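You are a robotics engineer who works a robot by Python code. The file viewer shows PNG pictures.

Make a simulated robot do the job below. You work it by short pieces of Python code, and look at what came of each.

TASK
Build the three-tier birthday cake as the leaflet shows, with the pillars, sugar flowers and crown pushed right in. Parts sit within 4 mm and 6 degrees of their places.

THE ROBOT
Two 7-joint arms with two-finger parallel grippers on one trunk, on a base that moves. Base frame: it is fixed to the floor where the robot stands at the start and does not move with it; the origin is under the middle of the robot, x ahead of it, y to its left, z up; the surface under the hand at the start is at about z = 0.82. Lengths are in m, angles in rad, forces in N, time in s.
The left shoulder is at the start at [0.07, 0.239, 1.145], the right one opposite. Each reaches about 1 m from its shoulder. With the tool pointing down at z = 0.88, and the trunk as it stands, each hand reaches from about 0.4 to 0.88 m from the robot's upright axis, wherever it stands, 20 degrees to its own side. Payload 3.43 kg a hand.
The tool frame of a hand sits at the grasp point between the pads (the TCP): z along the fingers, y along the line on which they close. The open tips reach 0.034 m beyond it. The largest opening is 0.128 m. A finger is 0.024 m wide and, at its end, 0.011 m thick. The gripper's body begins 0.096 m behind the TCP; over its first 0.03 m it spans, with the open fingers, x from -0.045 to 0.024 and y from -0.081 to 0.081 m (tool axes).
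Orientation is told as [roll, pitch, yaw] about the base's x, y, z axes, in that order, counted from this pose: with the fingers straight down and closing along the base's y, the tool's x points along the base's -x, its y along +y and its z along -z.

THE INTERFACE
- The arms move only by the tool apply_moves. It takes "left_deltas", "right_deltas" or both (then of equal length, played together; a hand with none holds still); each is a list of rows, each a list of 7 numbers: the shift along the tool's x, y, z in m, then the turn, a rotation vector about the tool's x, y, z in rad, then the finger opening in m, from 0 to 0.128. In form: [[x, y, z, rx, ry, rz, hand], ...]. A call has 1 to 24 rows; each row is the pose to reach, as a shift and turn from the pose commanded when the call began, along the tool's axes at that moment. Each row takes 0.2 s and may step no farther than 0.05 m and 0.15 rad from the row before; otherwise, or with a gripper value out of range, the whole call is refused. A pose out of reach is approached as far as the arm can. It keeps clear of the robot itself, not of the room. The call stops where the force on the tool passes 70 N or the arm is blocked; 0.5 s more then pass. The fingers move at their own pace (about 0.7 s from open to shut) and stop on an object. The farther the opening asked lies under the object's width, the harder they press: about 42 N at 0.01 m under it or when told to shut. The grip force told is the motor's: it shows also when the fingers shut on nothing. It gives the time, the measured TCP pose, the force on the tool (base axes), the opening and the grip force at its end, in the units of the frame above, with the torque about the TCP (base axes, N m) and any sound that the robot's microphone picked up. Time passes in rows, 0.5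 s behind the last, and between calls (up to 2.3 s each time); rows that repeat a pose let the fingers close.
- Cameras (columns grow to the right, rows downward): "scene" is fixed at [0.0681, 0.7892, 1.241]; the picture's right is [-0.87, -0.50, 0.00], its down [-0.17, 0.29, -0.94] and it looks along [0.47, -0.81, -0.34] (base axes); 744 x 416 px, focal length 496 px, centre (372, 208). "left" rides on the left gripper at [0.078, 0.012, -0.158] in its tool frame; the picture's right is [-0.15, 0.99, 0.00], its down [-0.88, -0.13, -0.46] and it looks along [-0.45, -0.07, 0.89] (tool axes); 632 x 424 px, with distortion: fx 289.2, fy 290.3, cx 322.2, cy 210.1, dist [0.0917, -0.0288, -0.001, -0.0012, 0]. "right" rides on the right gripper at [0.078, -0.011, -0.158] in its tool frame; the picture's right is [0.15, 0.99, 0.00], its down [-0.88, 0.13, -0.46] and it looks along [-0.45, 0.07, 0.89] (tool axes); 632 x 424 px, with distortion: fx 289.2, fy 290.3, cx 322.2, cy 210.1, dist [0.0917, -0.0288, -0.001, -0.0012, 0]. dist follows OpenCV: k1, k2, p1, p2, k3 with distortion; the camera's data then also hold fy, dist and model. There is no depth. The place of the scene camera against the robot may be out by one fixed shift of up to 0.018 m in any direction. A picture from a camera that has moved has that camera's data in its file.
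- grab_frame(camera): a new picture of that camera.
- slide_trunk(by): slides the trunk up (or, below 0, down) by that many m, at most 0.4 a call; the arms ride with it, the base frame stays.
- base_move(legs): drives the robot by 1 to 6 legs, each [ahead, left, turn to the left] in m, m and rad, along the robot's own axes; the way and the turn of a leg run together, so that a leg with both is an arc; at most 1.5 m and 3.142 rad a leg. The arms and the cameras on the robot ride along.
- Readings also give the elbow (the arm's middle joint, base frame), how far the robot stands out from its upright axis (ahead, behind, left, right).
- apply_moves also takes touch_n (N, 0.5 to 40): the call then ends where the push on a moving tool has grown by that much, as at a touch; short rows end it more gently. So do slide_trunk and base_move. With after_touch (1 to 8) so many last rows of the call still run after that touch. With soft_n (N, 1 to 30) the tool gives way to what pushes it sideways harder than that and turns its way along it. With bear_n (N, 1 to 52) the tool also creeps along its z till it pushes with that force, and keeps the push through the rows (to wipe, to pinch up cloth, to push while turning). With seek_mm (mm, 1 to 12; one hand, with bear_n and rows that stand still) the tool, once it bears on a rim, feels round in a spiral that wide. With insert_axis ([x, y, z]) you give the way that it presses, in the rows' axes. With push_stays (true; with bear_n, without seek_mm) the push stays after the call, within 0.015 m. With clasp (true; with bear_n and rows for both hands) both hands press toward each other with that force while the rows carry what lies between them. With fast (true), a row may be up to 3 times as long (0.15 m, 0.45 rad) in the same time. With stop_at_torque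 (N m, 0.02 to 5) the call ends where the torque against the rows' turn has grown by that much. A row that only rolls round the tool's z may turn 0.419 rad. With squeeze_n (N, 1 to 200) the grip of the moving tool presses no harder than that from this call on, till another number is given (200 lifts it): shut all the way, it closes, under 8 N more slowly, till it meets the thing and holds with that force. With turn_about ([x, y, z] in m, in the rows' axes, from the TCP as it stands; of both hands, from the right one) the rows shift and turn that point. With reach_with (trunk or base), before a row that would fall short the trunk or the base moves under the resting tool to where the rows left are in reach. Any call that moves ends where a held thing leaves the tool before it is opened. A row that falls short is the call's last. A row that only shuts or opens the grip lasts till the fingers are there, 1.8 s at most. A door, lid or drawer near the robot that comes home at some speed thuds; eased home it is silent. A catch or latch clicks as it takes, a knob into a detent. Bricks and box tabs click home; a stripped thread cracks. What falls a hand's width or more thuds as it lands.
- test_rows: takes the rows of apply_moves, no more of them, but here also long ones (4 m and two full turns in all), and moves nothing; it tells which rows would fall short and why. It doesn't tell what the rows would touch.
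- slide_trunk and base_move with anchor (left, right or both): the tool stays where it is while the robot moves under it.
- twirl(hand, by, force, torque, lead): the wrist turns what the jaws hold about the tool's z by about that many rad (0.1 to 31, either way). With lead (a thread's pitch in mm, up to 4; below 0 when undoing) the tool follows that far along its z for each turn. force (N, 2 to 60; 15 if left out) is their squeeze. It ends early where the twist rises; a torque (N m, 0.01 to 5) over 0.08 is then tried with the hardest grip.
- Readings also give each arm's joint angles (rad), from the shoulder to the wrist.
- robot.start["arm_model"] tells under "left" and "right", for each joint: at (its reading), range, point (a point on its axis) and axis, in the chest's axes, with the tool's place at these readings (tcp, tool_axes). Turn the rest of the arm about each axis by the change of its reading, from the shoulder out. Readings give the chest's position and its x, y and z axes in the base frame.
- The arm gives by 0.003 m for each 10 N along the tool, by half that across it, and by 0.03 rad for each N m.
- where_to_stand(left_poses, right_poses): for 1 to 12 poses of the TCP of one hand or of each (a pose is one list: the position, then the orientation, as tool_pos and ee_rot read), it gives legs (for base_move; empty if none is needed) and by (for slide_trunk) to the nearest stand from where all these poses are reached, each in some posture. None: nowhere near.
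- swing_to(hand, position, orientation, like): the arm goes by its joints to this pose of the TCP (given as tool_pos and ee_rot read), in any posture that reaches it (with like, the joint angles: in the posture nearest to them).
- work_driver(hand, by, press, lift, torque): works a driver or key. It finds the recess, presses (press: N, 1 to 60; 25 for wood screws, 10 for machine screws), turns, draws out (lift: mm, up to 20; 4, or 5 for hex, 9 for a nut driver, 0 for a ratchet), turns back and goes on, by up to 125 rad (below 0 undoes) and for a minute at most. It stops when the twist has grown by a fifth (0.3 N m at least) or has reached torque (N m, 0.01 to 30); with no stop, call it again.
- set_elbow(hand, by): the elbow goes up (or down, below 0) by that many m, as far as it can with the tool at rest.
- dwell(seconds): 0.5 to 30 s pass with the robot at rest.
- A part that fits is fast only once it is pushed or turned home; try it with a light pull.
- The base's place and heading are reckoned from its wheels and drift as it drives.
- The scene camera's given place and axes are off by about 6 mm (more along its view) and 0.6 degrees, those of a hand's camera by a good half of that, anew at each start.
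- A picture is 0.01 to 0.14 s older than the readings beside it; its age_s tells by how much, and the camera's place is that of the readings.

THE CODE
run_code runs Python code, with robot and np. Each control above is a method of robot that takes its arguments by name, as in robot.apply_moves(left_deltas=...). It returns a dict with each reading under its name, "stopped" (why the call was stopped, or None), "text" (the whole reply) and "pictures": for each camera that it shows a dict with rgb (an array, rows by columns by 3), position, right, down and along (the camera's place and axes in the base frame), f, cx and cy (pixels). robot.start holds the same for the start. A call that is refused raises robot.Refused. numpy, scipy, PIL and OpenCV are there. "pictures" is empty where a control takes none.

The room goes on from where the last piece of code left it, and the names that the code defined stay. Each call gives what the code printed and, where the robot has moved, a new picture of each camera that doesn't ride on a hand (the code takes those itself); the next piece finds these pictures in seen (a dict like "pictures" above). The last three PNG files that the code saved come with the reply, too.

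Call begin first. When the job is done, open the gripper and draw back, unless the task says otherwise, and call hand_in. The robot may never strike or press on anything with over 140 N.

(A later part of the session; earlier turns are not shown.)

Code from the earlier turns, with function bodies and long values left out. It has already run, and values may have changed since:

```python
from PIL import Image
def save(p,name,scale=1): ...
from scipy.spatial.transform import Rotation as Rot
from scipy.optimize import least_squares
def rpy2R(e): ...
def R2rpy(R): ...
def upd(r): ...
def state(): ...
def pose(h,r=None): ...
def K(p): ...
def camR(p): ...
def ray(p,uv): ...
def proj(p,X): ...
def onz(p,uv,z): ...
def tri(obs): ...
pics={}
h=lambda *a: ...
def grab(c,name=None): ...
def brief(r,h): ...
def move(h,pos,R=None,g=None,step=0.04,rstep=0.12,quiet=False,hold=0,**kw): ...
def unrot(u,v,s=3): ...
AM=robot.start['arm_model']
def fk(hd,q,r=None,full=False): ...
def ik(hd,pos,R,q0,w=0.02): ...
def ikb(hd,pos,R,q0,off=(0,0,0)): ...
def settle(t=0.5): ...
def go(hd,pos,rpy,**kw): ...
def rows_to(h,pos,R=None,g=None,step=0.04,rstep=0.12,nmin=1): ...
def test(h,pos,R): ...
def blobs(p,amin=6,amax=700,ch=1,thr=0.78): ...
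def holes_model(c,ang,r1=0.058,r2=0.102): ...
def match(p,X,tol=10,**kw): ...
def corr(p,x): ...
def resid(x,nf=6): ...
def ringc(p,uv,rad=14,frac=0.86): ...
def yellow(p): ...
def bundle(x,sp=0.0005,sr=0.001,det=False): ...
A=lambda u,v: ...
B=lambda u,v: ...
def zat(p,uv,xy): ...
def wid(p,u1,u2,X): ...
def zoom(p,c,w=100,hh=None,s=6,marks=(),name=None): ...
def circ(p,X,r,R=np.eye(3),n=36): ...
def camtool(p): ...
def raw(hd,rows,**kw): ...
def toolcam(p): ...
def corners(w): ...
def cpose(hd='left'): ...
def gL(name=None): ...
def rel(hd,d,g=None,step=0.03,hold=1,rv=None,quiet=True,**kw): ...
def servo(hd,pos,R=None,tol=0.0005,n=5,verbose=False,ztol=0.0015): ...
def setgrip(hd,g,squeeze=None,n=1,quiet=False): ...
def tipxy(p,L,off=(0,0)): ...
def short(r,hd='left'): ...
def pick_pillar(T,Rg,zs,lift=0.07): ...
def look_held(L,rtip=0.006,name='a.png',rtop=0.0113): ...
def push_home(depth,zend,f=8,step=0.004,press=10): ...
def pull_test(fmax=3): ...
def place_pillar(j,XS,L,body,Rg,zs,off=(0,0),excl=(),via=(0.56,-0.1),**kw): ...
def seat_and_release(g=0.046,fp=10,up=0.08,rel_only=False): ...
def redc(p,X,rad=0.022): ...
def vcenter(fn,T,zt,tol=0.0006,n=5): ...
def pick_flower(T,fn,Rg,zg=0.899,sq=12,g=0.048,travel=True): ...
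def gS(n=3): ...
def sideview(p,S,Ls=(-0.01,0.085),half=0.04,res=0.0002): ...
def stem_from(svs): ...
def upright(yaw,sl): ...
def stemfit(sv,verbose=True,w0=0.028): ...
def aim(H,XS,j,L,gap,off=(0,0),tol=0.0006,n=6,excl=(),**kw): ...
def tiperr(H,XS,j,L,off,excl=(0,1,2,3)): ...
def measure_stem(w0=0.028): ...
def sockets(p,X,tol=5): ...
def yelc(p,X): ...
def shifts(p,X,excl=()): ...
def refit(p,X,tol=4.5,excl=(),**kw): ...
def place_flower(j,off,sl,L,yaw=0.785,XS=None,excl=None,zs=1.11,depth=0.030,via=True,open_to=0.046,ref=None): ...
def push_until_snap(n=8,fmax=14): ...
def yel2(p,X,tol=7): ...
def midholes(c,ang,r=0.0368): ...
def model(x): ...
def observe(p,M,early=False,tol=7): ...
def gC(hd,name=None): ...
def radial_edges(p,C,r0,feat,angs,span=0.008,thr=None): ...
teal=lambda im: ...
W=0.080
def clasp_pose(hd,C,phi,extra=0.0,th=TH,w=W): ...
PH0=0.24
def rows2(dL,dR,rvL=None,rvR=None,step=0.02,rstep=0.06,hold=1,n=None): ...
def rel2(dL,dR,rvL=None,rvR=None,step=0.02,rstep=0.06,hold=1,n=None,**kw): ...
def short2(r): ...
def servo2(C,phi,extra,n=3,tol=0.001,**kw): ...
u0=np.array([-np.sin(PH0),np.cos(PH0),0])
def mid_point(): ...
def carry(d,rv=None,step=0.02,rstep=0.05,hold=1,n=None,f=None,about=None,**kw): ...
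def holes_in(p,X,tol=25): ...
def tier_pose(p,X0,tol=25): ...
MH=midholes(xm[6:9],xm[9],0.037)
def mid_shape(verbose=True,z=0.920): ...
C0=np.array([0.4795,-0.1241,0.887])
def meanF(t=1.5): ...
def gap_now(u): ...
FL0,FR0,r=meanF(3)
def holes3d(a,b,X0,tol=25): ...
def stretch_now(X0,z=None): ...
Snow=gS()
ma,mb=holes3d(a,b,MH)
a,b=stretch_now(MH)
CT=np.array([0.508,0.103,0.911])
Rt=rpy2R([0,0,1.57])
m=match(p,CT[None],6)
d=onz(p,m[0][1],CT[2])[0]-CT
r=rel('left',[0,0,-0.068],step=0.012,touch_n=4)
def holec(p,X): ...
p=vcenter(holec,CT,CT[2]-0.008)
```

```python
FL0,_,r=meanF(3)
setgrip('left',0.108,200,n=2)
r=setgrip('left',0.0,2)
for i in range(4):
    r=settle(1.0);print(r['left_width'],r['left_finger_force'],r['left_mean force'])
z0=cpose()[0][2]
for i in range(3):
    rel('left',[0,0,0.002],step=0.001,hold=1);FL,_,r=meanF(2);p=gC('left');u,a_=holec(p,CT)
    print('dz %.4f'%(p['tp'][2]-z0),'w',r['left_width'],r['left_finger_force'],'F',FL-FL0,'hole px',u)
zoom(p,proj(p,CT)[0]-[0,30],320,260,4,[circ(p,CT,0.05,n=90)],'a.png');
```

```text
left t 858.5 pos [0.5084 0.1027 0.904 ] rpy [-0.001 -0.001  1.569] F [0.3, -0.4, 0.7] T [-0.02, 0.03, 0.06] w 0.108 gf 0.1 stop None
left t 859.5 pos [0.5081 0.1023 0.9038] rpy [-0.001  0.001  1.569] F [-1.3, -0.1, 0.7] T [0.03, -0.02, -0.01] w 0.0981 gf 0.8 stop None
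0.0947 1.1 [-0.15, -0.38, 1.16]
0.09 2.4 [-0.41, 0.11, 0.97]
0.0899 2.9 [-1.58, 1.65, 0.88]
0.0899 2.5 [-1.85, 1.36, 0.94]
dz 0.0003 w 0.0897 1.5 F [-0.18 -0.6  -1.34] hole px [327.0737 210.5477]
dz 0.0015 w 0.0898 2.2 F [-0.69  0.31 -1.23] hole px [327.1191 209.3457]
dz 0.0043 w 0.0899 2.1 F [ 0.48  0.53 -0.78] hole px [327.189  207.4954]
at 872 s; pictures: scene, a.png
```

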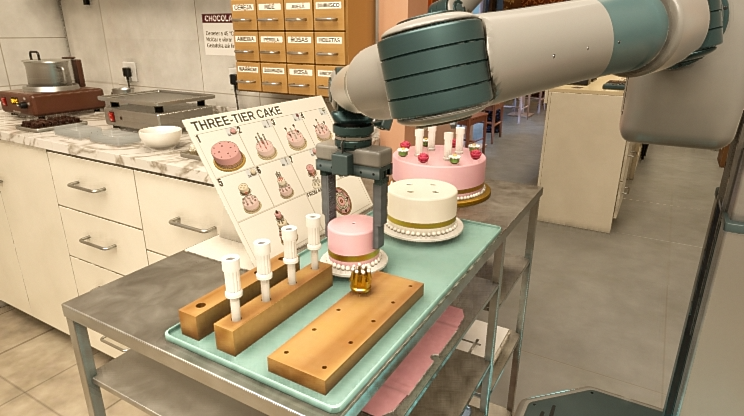

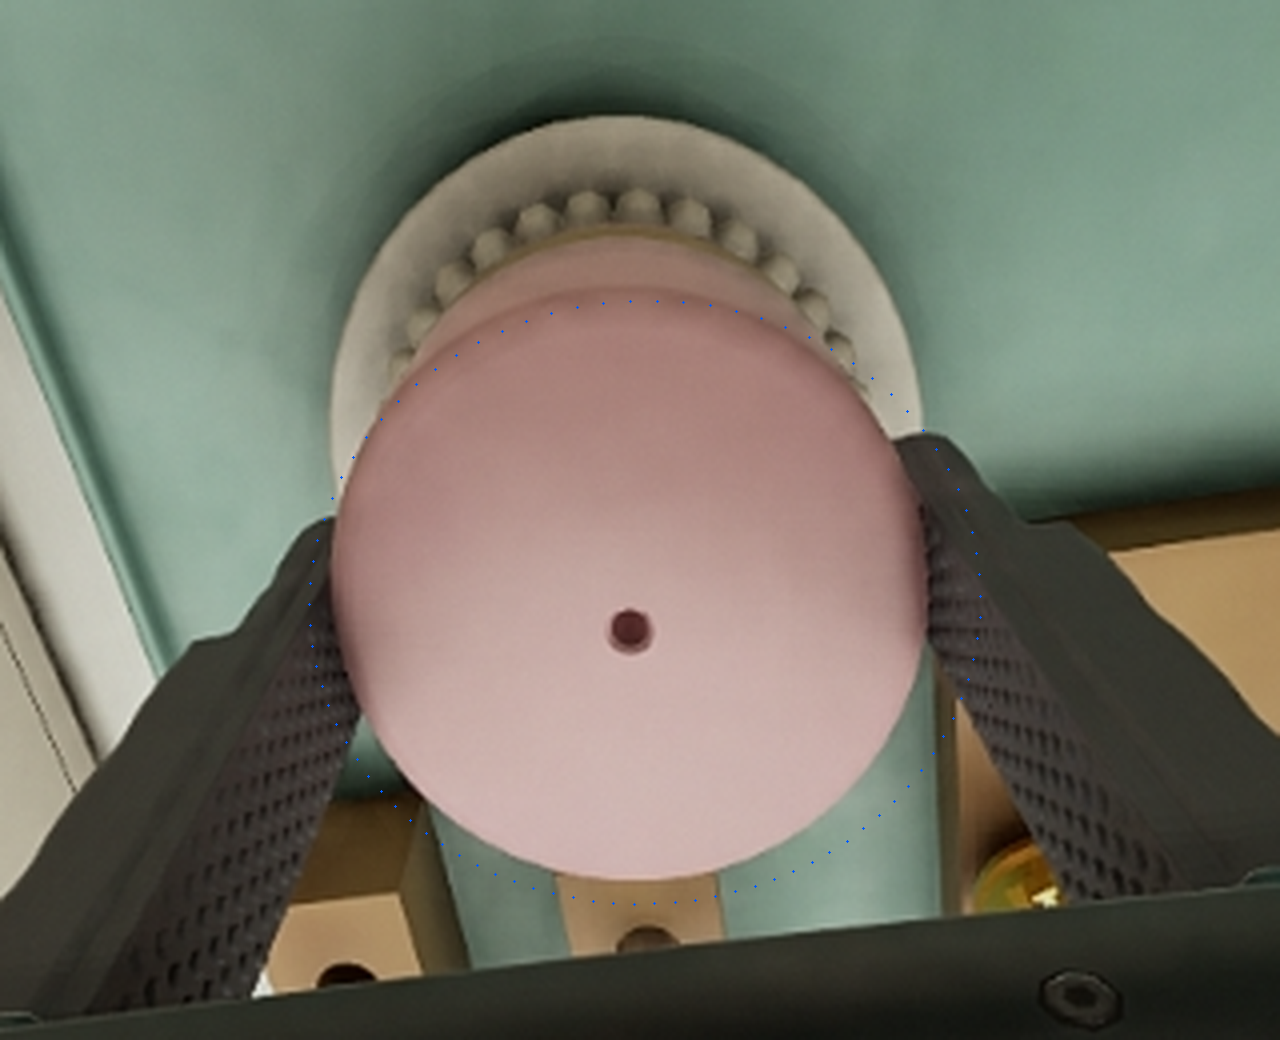

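```python
rel('left',[0,0,-0.004],step=0.001,hold=1)
for sq in (3,4,5):
    setgrip('left',0.0,sq,quiet=True);r=settle(2);print(sq,r['left_width'],r['left_finger_force'],r['left_mean force'])
    if r['left_width']<0.088: break
p=gC('left');u,a_=holec(p,CT);z0=p['tp'][2];print(u)
for i in range(3):
    rel('left',[0,0,0.002],step=0.001,hold=1);FL,_,r=meanF(2);p=gC('left');u,a_=holec(p,CT)
    print('dz %.4f'%(p['tp'][2]-z0),'w',r['left_width'],r['left_finger_force'],'F',FL-FL0,'hole px',u)
zoom(p,proj(p,CT)[0]-[0,30],320,260,4,[circ(p,CT,0.05,n=90)],'a.png');
```

```text
3 0.0894 2.0 [-0.1, -0.51, 2.01]
4 0.0894 1.3 [-0.17, -0.21, 1.28]
5 0.0894 2.0 [-0.12, -0.19, 1.47]
[327.0205 209.2148]
dz 0.0002 w 0.0893 1.8 F [-0.84 -0.79 -1.45] hole px [327.0526 208.7659]
dz 0.0020 w 0.0893 2.1 F [-0.01  0.64 -1.54] hole px [327.1012 207.5258]
dz 0.0048 w 0.0894 1.6 F [-0.42  0.45 -1.78] hole px [327.0793 205.8805]
at 888 s; pictures: scene, a.png
```

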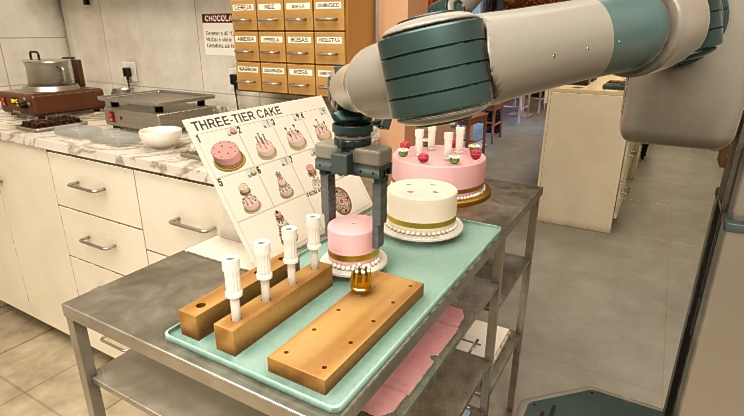

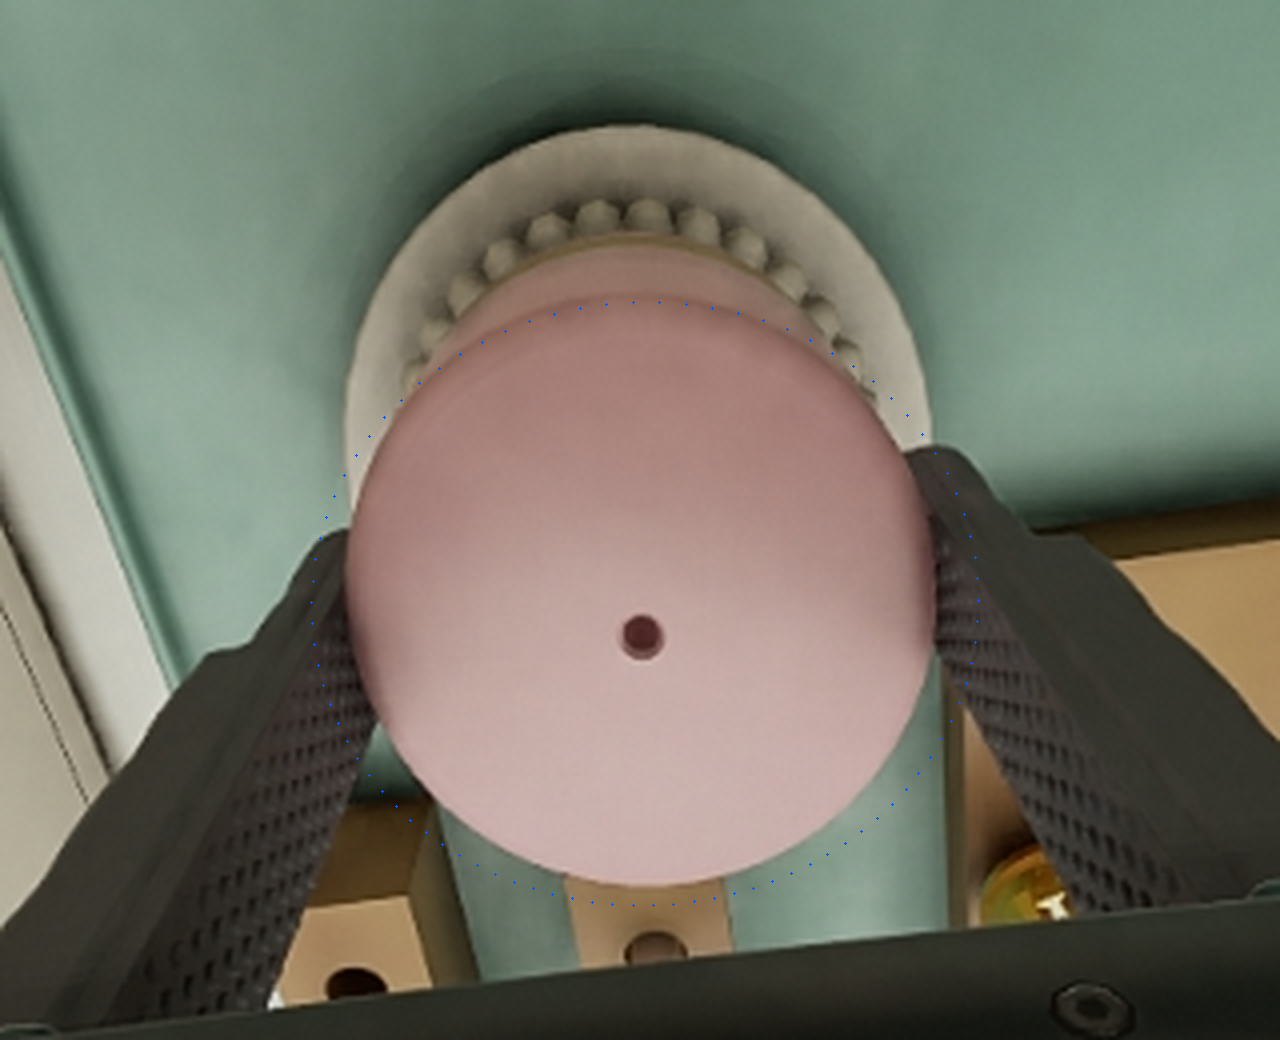

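```python
setgrip('left',0.104,4,quiet=True,n=2);r=settle(1);print(r['left_width'])
p=gC('left');z1=zoom(p,proj(p,CT)[0]-[0,30],260,260,3,[circ(p,CT,0.05,n=90)])
rel('left',[0,0,CT[2]-0.010-cpose()[0][2]],step=0.003,hold=1)
setgrip('left',0.0,4,quiet=True)
for i in range(5):
    r=settle(1);print(r['left_width'],r['left_finger_force'],r['left_mean force'])
    if r['left_width']<0.087: break
p=gC('left');u,a_=holec(p,CT);z0=p['tp'][2];print(u)
if r['left_width']>=0.087:
  for i in range(3):
    rel('left',[0,0,0.002],step=0.001,hold=1);FL,_,r=meanF(2);p=gC('left');u,a_=holec(p,CT)
    print('dz %.4f'%(p['tp'][2]-z0),'w',r['left_width'],r['left_finger_force'],'F',FL-FL0,'hole px',u)
Image.fromarray(np.hstack([z1,zoom(p,proj(p,CT)[0]-[0,30],260,260,3,[circ(p,CT,0.05,n=90)])])).save('a.png')
```

```text
0.1044
0.0862 3.9 [-0.67, -0.79, 0.86]
[327.1999 213.4704]
at 894 s; pictures: scene, a.png
```

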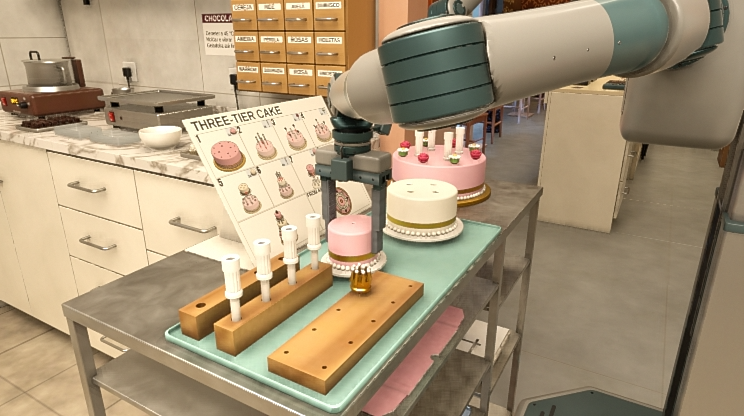

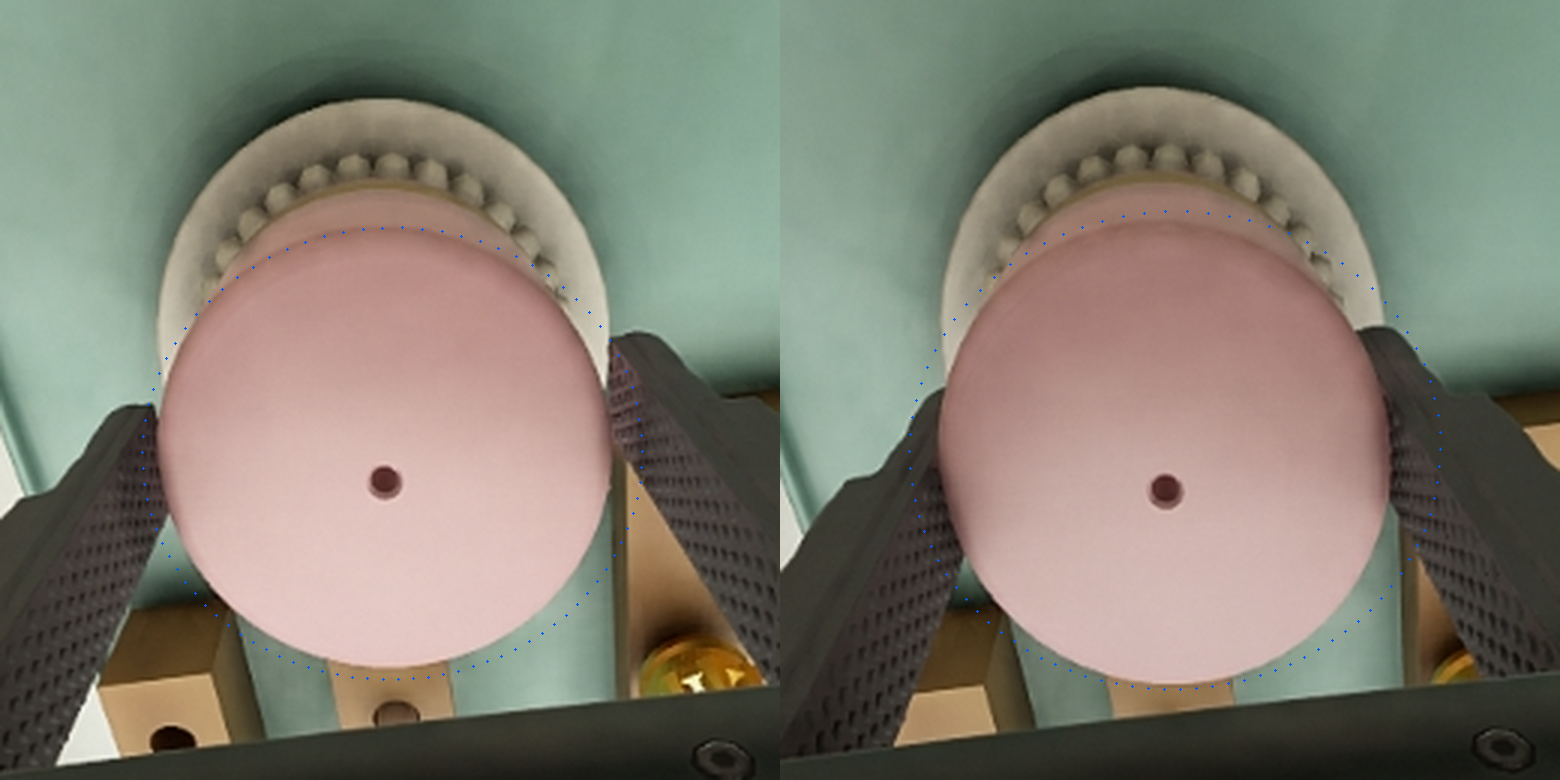

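```python
for i in range(3):
    rel('left',[0,0,0.002],step=0.001,hold=1);FL,_,r=meanF(2);p=gC('left');u,a_=holec(p,CT+[0,0,0.002*i])
    print('dz %.4f'%(p['tp'][2]-z0),'w',r['left_width'],r['left_finger_force'],'F',FL-FL0,'hole px',u)
```

```text
dz 0.0002 w 0.0857 2.9 F [-0.03  0.02 -2.76] hole px [327.1651 212.7097]
dz 0.0027 w 0.0853 3.1 F [-0.01 -0.01 -2.5 ] hole px [327.152  211.2541]
dz 0.0055 w 0.0852 3.3 F [ 0.04 -0.16 -2.66] hole px [327.0198 209.2636]
at 902 s; pictures: scene
```

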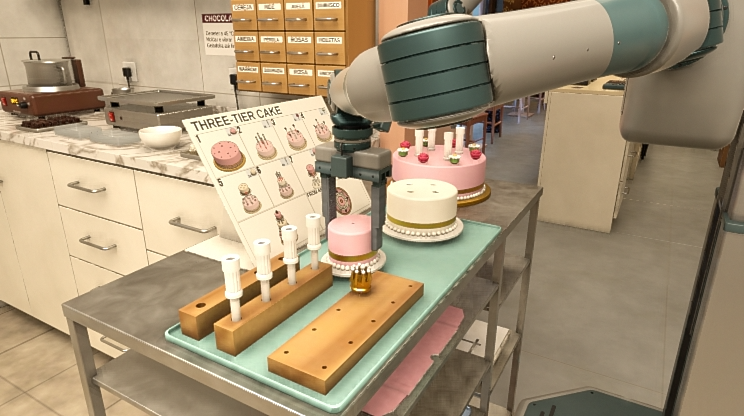

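```python
rel('left',[0,0,-0.003],step=0.001,hold=1)
def top_shape(C=None,show=True):
    C=np.r_[CT[:2],0.838] if C is None else C
    p=gC('left')
    E=radial_edges(p,C,0.063,teal,np.arange(0,6.28,0.05),span=0.012,thr=lambda hi,lo:0.0<hi<0.17 and lo<-0.08)
    P=np.array([[rr*np.cos(a),rr*np.sin(a)] for a,rr,u in E])
    f=lambda x:(np.hypot((P[:,0]-x[0])/x[2],(P[:,1]-x[1])/0.066)-1)*66/0.3
    s=least_squares(f,[0,0,0.064],loss='cauchy',x_scale=0.001);print('  plate centre',C[:2]+s.x[:2],'x half-width %.4f ratio %.3f'%(s.x[2],s.x[2]/0.066),len(E))
    return p
top_shape()
setgrip('left',0.125,4,quiet=True,n=3);settle(1);top_shape();settle(5);p=top_shape()
zoom(p,proj(p,CT)[0]-[0,30],320,260,4,[circ(p,CT,0.05,n=90),circ(p,np.r_[CT[:2],0.838],0.066,n=90)],'a.png');
```

```text
plate centre [0.5106 0.1025] x half-width 0.0582 ratio 0.881 55
  plate centre [0.5107 0.1024] x half-width 0.0606 ratio 0.918 52
  plate centre [0.5107 0.1024] x half-width 0.0606 ratio 0.919 52
at 910 s; pictures: scene, a.png
```

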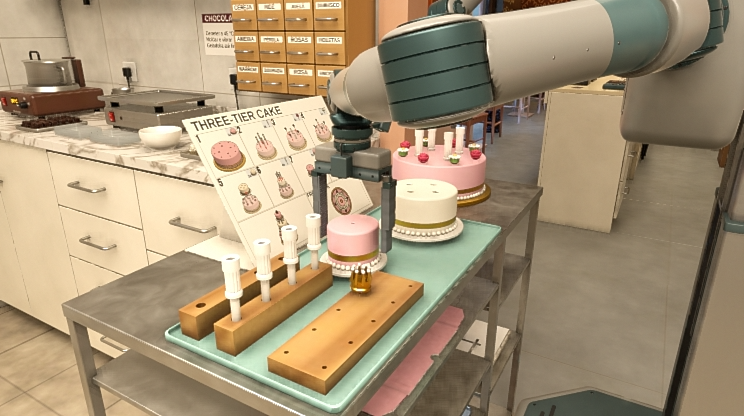

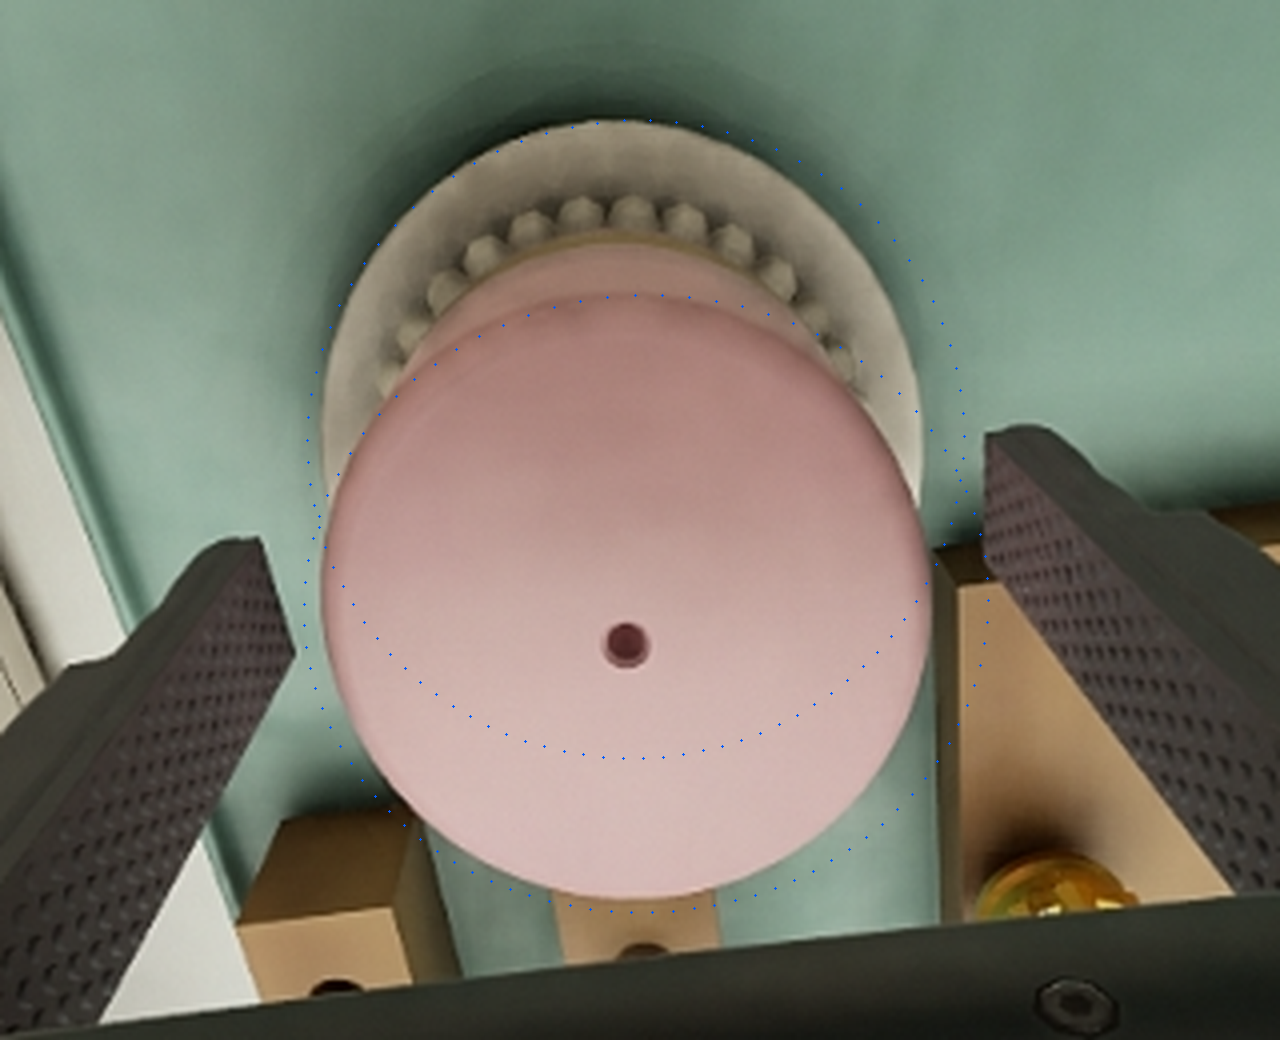

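```python
p=vcenter(holec,CT+[0.0025,0,0],CT[2]-0.008,tol=0.0005)
for w in (0.104,0.100,0.0965,0.093):
    setgrip('left',w,2,quiet=True,n=2);r=settle(1.5);print(w,r['left_width'],r['left_finger_force'],r['left_mean force']);top_shape()
setgrip('left',0.125,2,quiet=True,n=3);settle(1);p=top_shape()
```

```text
centre err (tool) [ 0.5477 -0.2515  3.7108] 105.75
  centre err (tool) [-0.0298 -0.2646 -1.891 ] 108.875
  centre err (tool) [-0.1698 -0.371  -0.517 ] 108.5
0.104 0.1046 0.1 [0.02, 0.0, 0.07]
  plate centre [0.5103 0.1018] x half-width 0.0605 ratio 0.916 51
0.1 0.1001 0.2 [-0.12, -0.03, -0.07]
  plate centre [0.51   0.1018] x half-width 0.0604 ratio 0.915 52
0.0965 0.096 0.1 [-0.15, 0.18, 0.09]
  plate centre [0.5101 0.1021] x half-width 0.0605 ratio 0.916 52
0.093 0.0926 0.0 [-0.04, -0.07, -0.39]
  plate centre [0.5102 0.1021] x half-width 0.0605 ratio 0.916 52
  plate centre [0.5112 0.1025] x half-width 0.0605 ratio 0.917 54
at 925 s; pictures: scene
```

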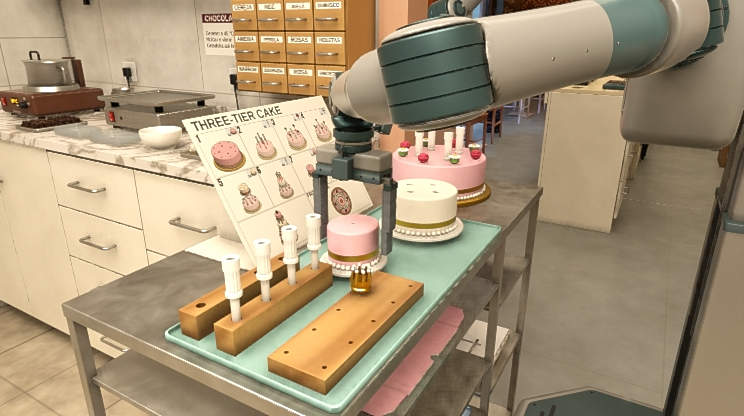

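```python
def touch_cycle(ws,fstop=0.6):
    for w in ws:
        setgrip('left',w,2,quiet=True,n=2);r=settle(1.0);print(w,r['left_width'],r['left_finger_force'],r['left_mean force'])
        if r['left_finger_force']>fstop or r['left_width']>w+0.0006: break
    top_shape()
    setgrip('left',0.125,2,quiet=True,n=3);settle(1);print('released');return top_shape()
p=touch_cycle([0.098,0.0945,0.091,0.0878])
```

```text
0.098 0.0975 0.1 [-0.25, 0.02, 0.3]
0.0945 0.0946 0.0 [-0.05, -0.01, -0.13]
0.091 0.0913 2.7 [1.17, -0.48, 0.91]
  plate centre [0.5093 0.1039] x half-width 0.0614 ratio 0.931 54
released
  plate centre [0.51   0.1029] x half-width 0.0631 ratio 0.956 51
at 934 s; pictures: scene
```

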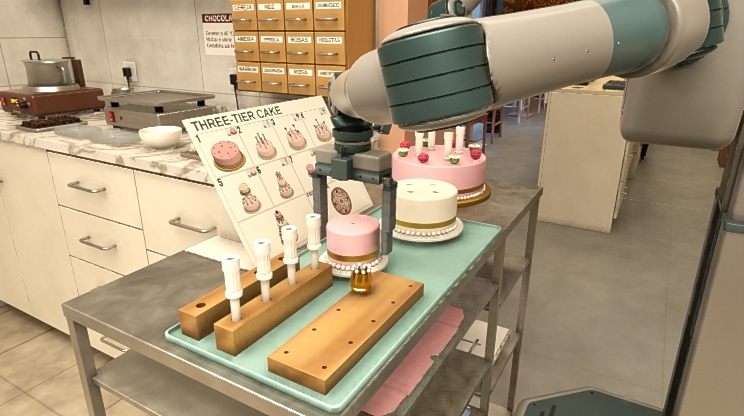

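```python
p=vcenter(holec,CT+[0.002,0,0],CT[2]-0.008,tol=0.0005,n=3)
p=touch_cycle([0.1015,0.098,0.0948])
```

```text
centre err (tool) [-0.1962 -0.3755 -0.3277] 114.4375
0.1015 0.1013 0.0 [-0.04, 0.02, -0.16]
0.098 0.0974 0.0 [0.12, -0.05, 0.21]
0.0948 0.0948 1.5 [0.17, -0.61, 0.44]
  plate centre [0.5108 0.1031] x half-width 0.0639 ratio 0.969 50
released
  plate centre [0.5109 0.1031] x half-width 0.0644 ratio 0.976 52
at 942 s; pictures: scene
```

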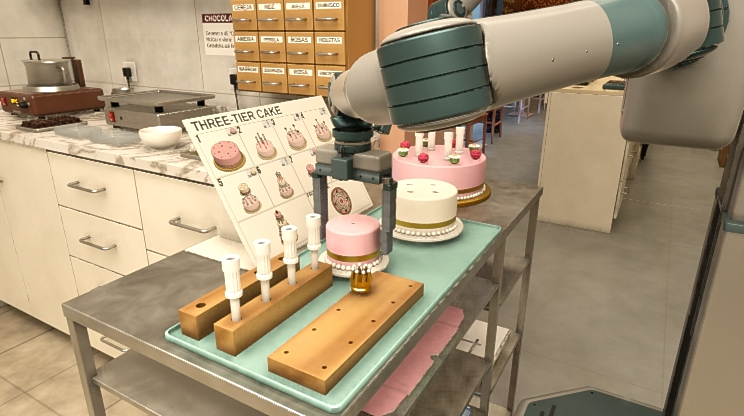

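```python
for w in (0.0968,0.0980,0.0986,0.0989):
    p=touch_cycle([w+0.0035,w])
zoom(p,proj(p,CT)[0]-[0,30],320,260,4,[circ(p,np.r_[0.5107,0.103,0.910],0.05,n=90),circ(p,np.r_[0.5107,0.103,0.838],0.066,n=90)],'a.png');
```

```text
0.1003 0.0998 0.0 [0.01, 0.1, -0.22]
0.0968 0.0962 1.1 [-1.15, 0.71, 0.56]
  plate centre [0.5111 0.1027] x half-width 0.0647 ratio 0.981 49
released
  plate centre [0.5095 0.1027] x half-width 0.0651 ratio 0.987 49
0.1015 0.1009 0.1 [0.17, -0.13, 0.43]
0.098 0.0985 0.2 [-0.04, -0.29, -0.08]
  plate centre [0.5116 0.1026] x half-width 0.0659 ratio 0.998 50
released
  plate centre [0.5104 0.1021] x half-width 0.0657 ratio 0.996 49
0.1021 0.1022 0.1 [0.08, 0.05, 0.09]
0.0986 0.0983 0.8 [0.16, 0.04, 0.11]
  plate centre [0.5107 0.1018] x half-width 0.0661 ratio 1.001 49
released
  plate centre [0.5099 0.1027] x half-width 0.0659 ratio 0.999 49
0.1024 0.1024 0.1 [0.28, -0.05, -0.16]
0.0989 0.0987 0.6 [0.18, -0.13, 0.08]
  plate centre [0.5098 0.1026] x half-width 0.0658 ratio 0.997 49
released
  plate centre [0.5098 0.1015] x half-width 0.0658 ratio 0.997 47
at 968 s; pictures: scene, a.png
```

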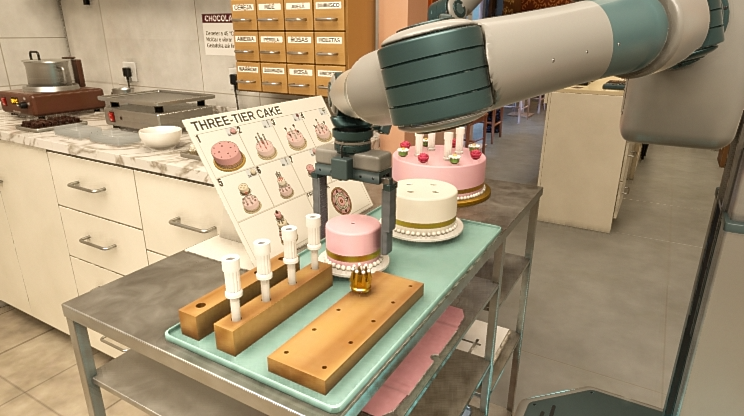

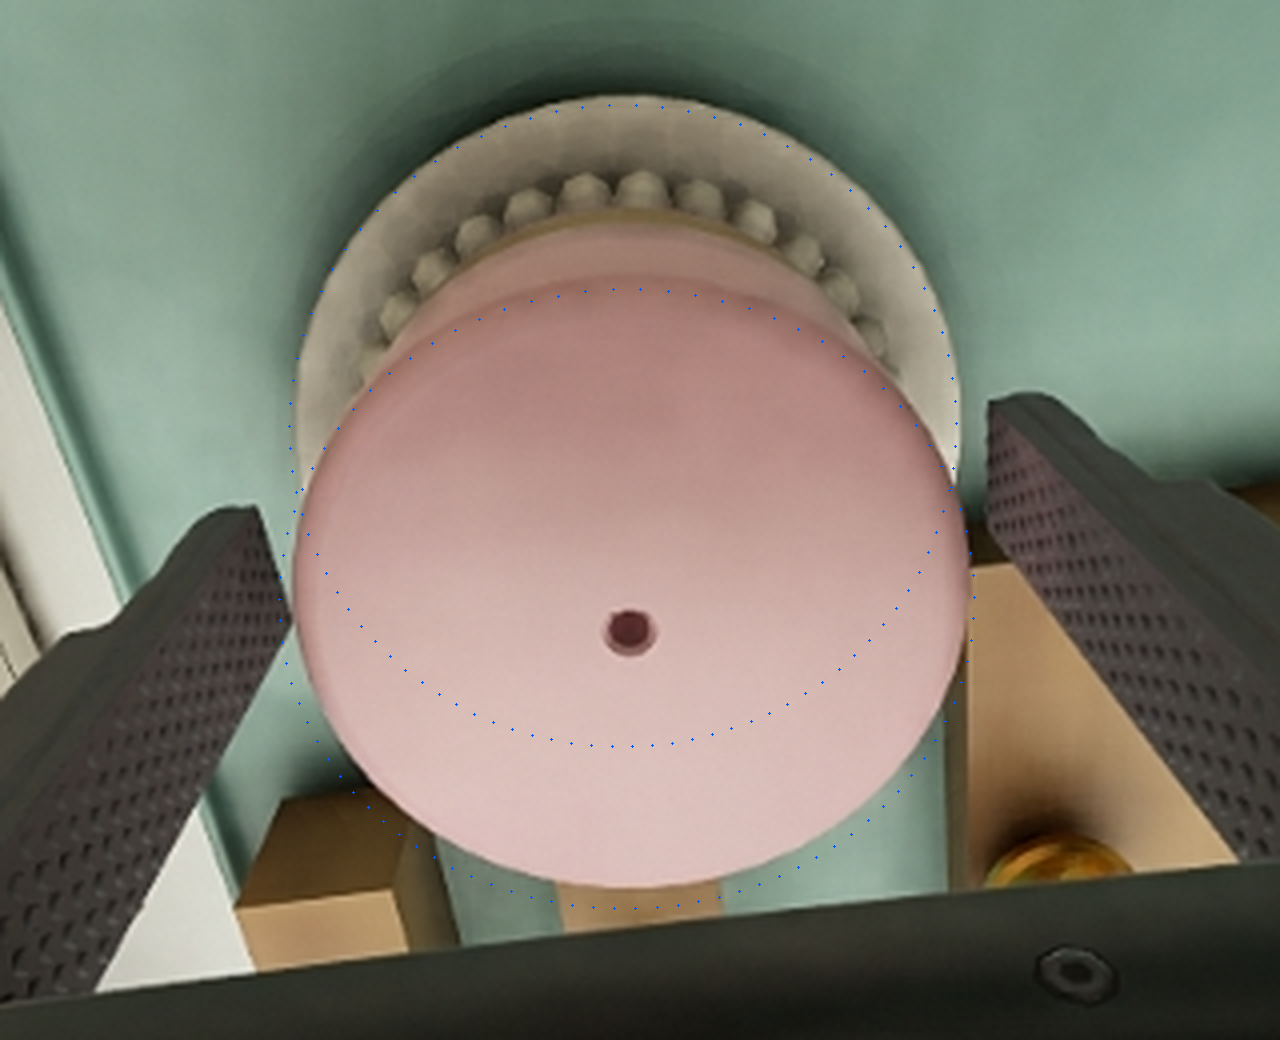

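```python
rel('left',[0,0,0.15],step=0.03)
setgrip('left',W,200,quiet=True,n=3)
P,R=clasp_pose('left',C0+[0,0,0.16],PH0,0.015);r=go('left',P,R,quiet=True,hold=2)
servo2(C0+[0,0,0.05],PH0,0.008,n=1)
r=rel2([0,0,-0.05],[0,0,-0.05],step=0.01,touch_n=4);short2(r)
servo2(C0,PH0,0.001,n=2)
def mid_ratio():
    o=[]
    for hd in ('left','right'):
        p=gC(hd);m=holes_in(p,MH)
        o.append({j:u for j,u,_ in m});o[-1]['p']=p
    X={}
    for j in range(4):
        pts=[onz(q['p'],q[j],0.9205)[0] for q in o if j in q]
        if pts: X[j]=np.mean(pts,0)
    if len(X)<4: return None
    X=np.array([X[j] for j in range(4)]);D=(X-X.mean(0))[:,:2];v=np.array([u0[1],-u0[0]])
    return np.sqrt(np.sum((D@u0[:2])**2)/np.sum((D@v)**2))
def pat():
    FL0,FR0,r=meanF(1.5);dl=dr=1
    for i in range(14):
        rel2(-u0*0.0007*dl,u0*0.0007*dr,n=1,hold=1)
        FL,FR,r=meanF(1.0);fl,fr=(FL-FL0)@u0,-(FR-FR0)@u0
        dl,dr=float(fl<0.6),float(fr<0.6)
        if not(dl or dr): break
    print(' touch at gap %.4f'%gap_now(u0),'FL %.2f FR %.2f'%(fl,fr),'steps',i+1,'ratio',mid_ratio())
    rel2(u0*0.004,-u0*0.004,n=2,hold=2);settle(1);print(' released ratio',mid_ratio())
print(mid_ratio())
pat();pat()
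```

```text
err [   2.6039   -6.8383 -111.4826] [  -0.2211    4.294  -108.1342] [-0.0129  0.0021  0.0027] [-0.0055 -0.0003  0.0004]
  err [-1.1766 -0.0669  2.4405] [-0.3465 -0.7549  2.7831] [ 0.0023 -0.002   0.0024] [-0.0046 -0.0006 -0.0009]
  L [0.4561, -0.0285, 0.9094] [0.2, -0.3, -0.2] 0.0802  R [0.5053, -0.2201, 0.9113] [0.0, 1.1, -0.3] 0.0803 None None
  err [ 2.6791 -5.5277  1.5395] [-4.6468  6.9652  0.6462] [ 0.003  -0.0024  0.0039] [-0.0062  0.0007 -0.0003]
  err [-2.262  -1.1085 -1.5495] [ 1.2696 -0.8637 -0.9001] [ 0.0009 -0.0016  0.0036] [-0.0041 -0.0017 -0.0005]
  err [0.5019 1.6125 1.1175] [-0.1261  0.0073  0.1612] [0.0016 0.0003 0.0032] [-0.0066 -0.0018  0.0011]
0.9744213638589209
 touch at gap 0.1232 FL 1.41 FR 1.60 steps 5 ratio 0.9839224423243635
 released ratio 0.9784560967237704
 touch at gap 0.1241 FL 1.82 FR 1.10 steps 6 ratio 0.9920103623864756
 released ratio 0.999117934425402
at 1002 s; pictures: scene
```

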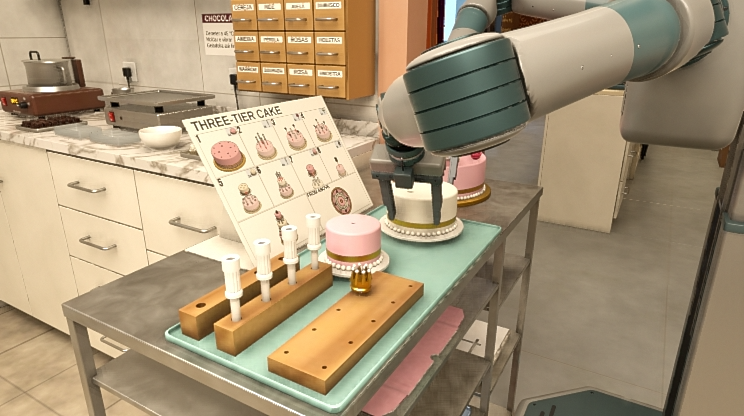

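```python
pat();pat()
r=rel2(u0*0.015,-u0*0.015,step=0.01,hold=1)
r=rel2([0,0,0.15],[0,0,0.15],step=0.03,hold=3);short2(r)
a,b=stretch_now(MH)
Image.fromarray(np.hstack([zoom(p,(325,110),220,200,4,[circ(p,np.r_[0.4797,-0.1233,0.92],0.075,n=90),circ(p,np.r_[0.4797,-0.1233,0.839],0.092,n=90)]) for p in (a,b)])).save('b.png')
```

```text
touch at gap 0.1257 FL 1.52 FR 2.48 steps 6 ratio 0.9993607621034825
 released ratio 1.0024331030694213
 touch at gap 0.1238 FL 1.62 FR 2.70 steps 7 ratio 0.9973161025457569
 released ratio 0.9956962427565182
  L [0.4522, -0.0173, 1.0576] [0.0, 0.6, -0.2] 0.0801  R [0.5028, -0.2286, 1.0593] [0.3, 0.3, 0.0] 0.0804 None None
   left 4 centre [ 0.4807 -0.1249] scale [0.9973 0.9897] ratio 0.992
   right 4 centre [ 0.4803 -0.1222] scale [0.9969 0.9878] ratio 0.991
at 1033 s; pictures: scene, b.png
```

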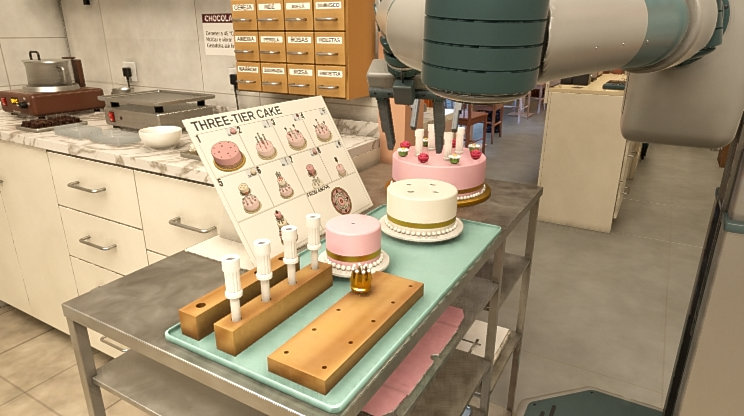

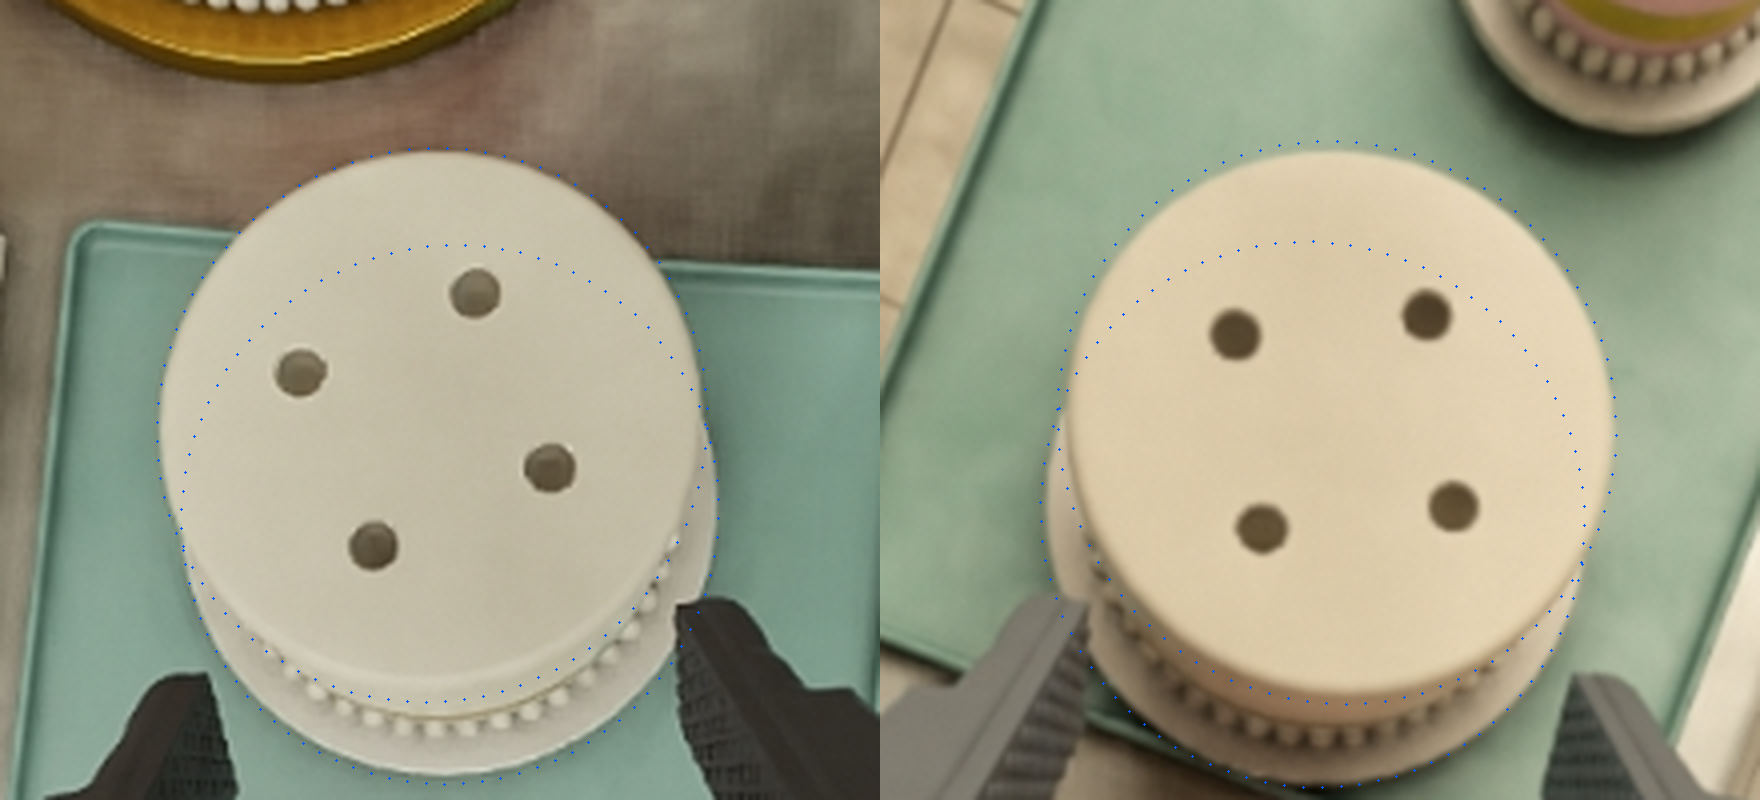

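```python
def rim_pose(hd,C,phi,Rp,w,th,m=0.008,extra=0.0):
    "C: centre of the plate's underside; the rim's lower edge meets the fingers m above their tips"
    u=np.array([-np.sin(phi),np.cos(phi),0])*(1 if hd=='left' else -1);Z=np.array([0,0,1.])
    z=-u*np.sin(th)-Z*np.cos(th);x=u*np.cos(th)-Z*np.sin(th);R=np.c_[x,np.cross(z,x),z]
    pt=np.array(C)+u*(np.sqrt(Rp**2-(w/2)**2)+extra)
    return pt+0.012*x-(0.034-m)*z,R
TH2=np.radians(6)
M0=np.array([0.4805,-0.1236,0.835]);M1=np.array([0.5668,-0.4195,0.990])
T0=np.array([0.5102,0.1022,0.835]);T1=np.array([0.5668,-0.4195,0.990+0.085+0.055])
rng=np.random.default_rng(0)
def family(hd,poses,seeds=25,off=(0,0,0)):
    rg=np.array(AM[hd]['range']);out=[]
    for k in range(seeds):
        q=rng.uniform(rg[:,0],rg[:,1]);qs=[];ok=True
        for P,R in poses:
            q,e=ik(hd,P-np.array(off),R,q,w=0.02);qs.append(q)
            if e>0.01: ok=False;break
        if ok:
            qs=np.array(qs);out.append((np.min(np.minimum(qs-rg[:,0],rg[:,1]-qs)),qs))
    return sorted(out,key=lambda t:-t[0])
for hd in ('left','right'):
    poses=[rim_pose(hd,C,ph,0.092,0.11,TH2) for C,ph in [(M0,0.24),(M0+[0,0,0.19],0.24),(M1+[0,0,0.03],-0.24),(M1,-0.24)]]
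    for m_,qs in family(hd,poses)[:5]: print(hd,'%.2f'%m_,qs[0].round(2),qs[-1].round(2),'elbow',fk(hd,qs[0],full=True)[2][3].round(2))
```

```text
left 0.05 [ 0.51  0.76 -0.65  2.19  1.03 -1.87 -0.35] [ 1.26  0.15 -1.13  1.59  1.3  -1.86 -0.49] elbow [0.25 0.23 0.98]
left 0.05 [ 0.45  0.69 -0.55  2.19  0.98 -1.96 -0.41] [ 1.26  0.15 -1.13  1.59  1.3  -1.86 -0.49] elbow [0.24 0.21 0.96]
left 0.05 [ 0.45  0.69 -0.55  2.19  0.98 -1.96 -0.41] [ 1.26  0.15 -1.13  1.59  1.3  -1.86 -0.49] elbow [0.24 0.21 0.96]
left 0.05 [ 0.45  0.69 -0.55  2.19  0.98 -1.96 -0.41] [ 1.26  0.15 -1.13  1.59  1.3  -1.86 -0.49] elbow [0.24 0.21 0.96]
right 0.47 [ 1.33  0.17 -1.7   1.73  1.33 -1.34 -0.21] [ 1.53  0.85 -1.52  2.02  1.57 -1.49 -0.16] elbow [ 0.49 -0.57  1.15]
right 0.24 [ 1.77 -0.03 -2.28  1.73  1.71 -0.74 -0.18] [ 2.1   0.69 -2.33  2.02  1.83 -0.96 -0.23] elbow [ 0.49 -0.49  1.31]
right 0.05 [ 1.42  0.15 -1.81  1.73 -1.75  1.23  2.95] [ 1.96  0.78 -2.11  2.02 -1.4   1.12  2.95] elbow [ 0.49 -0.56  1.18]
right 0.05 [ 1.93 -0.2  -2.52  1.73 -1.11  0.46  2.81] [ 2.22  0.59 -2.52  2.02 -1.2   0.8   2.84] elbow [ 0.47 -0.42  1.37]
at 1033 s; pictures: none, as the robot has not moved
```

```python
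def ikm(hd,pos,R,q0):
    rg=np.array(AM[hd]['range']);mid=rg.mean(1);hw=(rg[:,1]-rg[:,0])/2
    def f(q):
        p,Rr=fk(hd,q)
        return np.r_[(p-pos)*20,Rot.from_matrix(R.T@Rr).as_rotvec()*4,0.05*((q-mid)/hw)**4]
    s=least_squares(f,np.clip(q0,rg[:,0]+.03,rg[:,1]-.03),bounds=(rg[:,0]+.02,rg[:,1]-.02))
    return s.x,np.linalg.norm(s.fun[:6]),np.min(np.minimum(s.x-rg[:,0],rg[:,1]-s.x))
qf=np.array([1.5,0.7,-1.6,2.0,1.5,-1.5,-0.3])
for tz in (0,0.08,0.16):
  for hd in ('left','right'):
    q=qf.copy()
    for C,ph in [(M0,0.24),(M0+[0,0,0.19],0.24),(M1+[0,0,0.03],-0.24),(M1,-0.24)]:
        P,R=rim_pose(hd,C,ph,0.092,0.11,TH2);q,e,m_=ikm(hd,P-[0,0,tz],R,q);print(tz,hd,q.round(2),'%.3f m %.2f'%(e,m_),fk(hd,q,full=True)[2][3].round(2)+[0,0,tz])
```

```text
0 left [ 1.2   0.98 -1.59  2.19  1.22 -1.32 -0.1 ] 0.000 m 0.32 [0.32 0.29 1.15]
0 left [ 1.76  1.01 -1.7   2.28  1.67 -1.42 -0.07] 0.000 m 0.23 [0.32 0.3  1.3 ]
0 left [ 1.71  0.21 -1.69  1.59  1.75 -1.38 -0.46] 0.000 m 0.61 [0.49 0.01 1.31]
0 left [ 1.65  0.21 -1.7   1.59  1.7  -1.37 -0.45] 0.000 m 0.61 [0.49 0.01 1.28]
0 right [ 1.34  0.17 -1.71  1.73  1.34 -1.33 -0.21] 0.000 m 0.57 [ 0.49 -0.57  1.15]
0 right [ 1.74  0.18 -1.69  1.82  1.74 -1.34 -0.19] 0.000 m 0.58 [ 0.49 -0.57  1.32]
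0 right [ 1.73  0.85 -1.71  2.02  1.68 -1.41 -0.17] 0.000 m 0.50 [ 0.38 -0.83  1.3 ]
0 right [ 1.66  0.85 -1.69  2.02  1.61 -1.39 -0.16] 0.000 m 0.49 [ 0.38 -0.83  1.27]
0.08 left [ 0.98  0.94 -1.52  2.07  1.07 -1.27 -0.16] 0.000 m 0.44 [0.3  0.28 1.18]
0.08 left [ 1.52  1.01 -1.66  2.28  1.47 -1.38 -0.06] 0.000 m 0.24 [0.32 0.3  1.32]
0.08 left [ 1.56  0.21 -1.69  1.58  1.6  -1.35 -0.45] 0.000 m 0.61 [0.49 0.01 1.32]
0.08 left [ 1.5   0.21 -1.69  1.57  1.55 -1.34 -0.45] 0.000 m 0.61 [0.49 0.01 1.3 ]
0.08 right [ 1.16  0.16 -1.68  1.63  1.18 -1.32 -0.29] 0.000 m 0.56 [ 0.46 -0.56  1.16]
0.08 right [ 1.58  0.17 -1.71  1.81  1.57 -1.33 -0.17] 0.000 m 0.57 [ 0.5  -0.57  1.33]
0.08 right [ 1.53  0.84 -1.67  2.01  1.51 -1.36 -0.16] 0.000 m 0.50 [ 0.38 -0.83  1.32]
0.08 right [ 1.46  0.84 -1.65  2.    1.45 -1.35 -0.16] 0.000 m 0.52 [ 0.38 -0.82  1.29]
0.16 left [ 0.78  0.87 -1.43  1.92  0.95 -1.21 -0.25] 0.000 m 0.60 [0.28 0.26 1.2 ]
0.16 left [ 1.28  0.99 -1.61  2.22  1.28 -1.34 -0.08] 0.000 m 0.29 [0.32 0.29 1.34]
0.16 left [ 1.4   0.2  -1.68  1.53  1.45 -1.33 -0.47] 0.000 m 0.60 [0.49 0.01 1.33]
0.16 left [ 1.33  0.2  -1.67  1.5   1.4  -1.32 -0.49] 0.000 m 0.60 [0.48 0.   1.31]
0.16 right [ 0.98  0.14 -1.62  1.47  1.04 -1.3  -0.41] 0.000 m 0.54 [ 0.43 -0.55  1.17]
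0.16 right [ 1.41  0.17 -1.72  1.76  1.4  -1.33 -0.19] 0.000 m 0.57 [ 0.49 -0.57  1.34]
0.16 right [ 1.33  0.83 -1.62  1.96  1.35 -1.32 -0.18] 0.000 m 0.55 [ 0.38 -0.82  1.34]
0.16 right [ 1.26  0.82 -1.6   1.93  1.3  -1.31 -0.19] 0.000 m 0.59 [ 0.37 -0.82  1.31]
at 1033 s; pictures: none, as the robot has not moved
```

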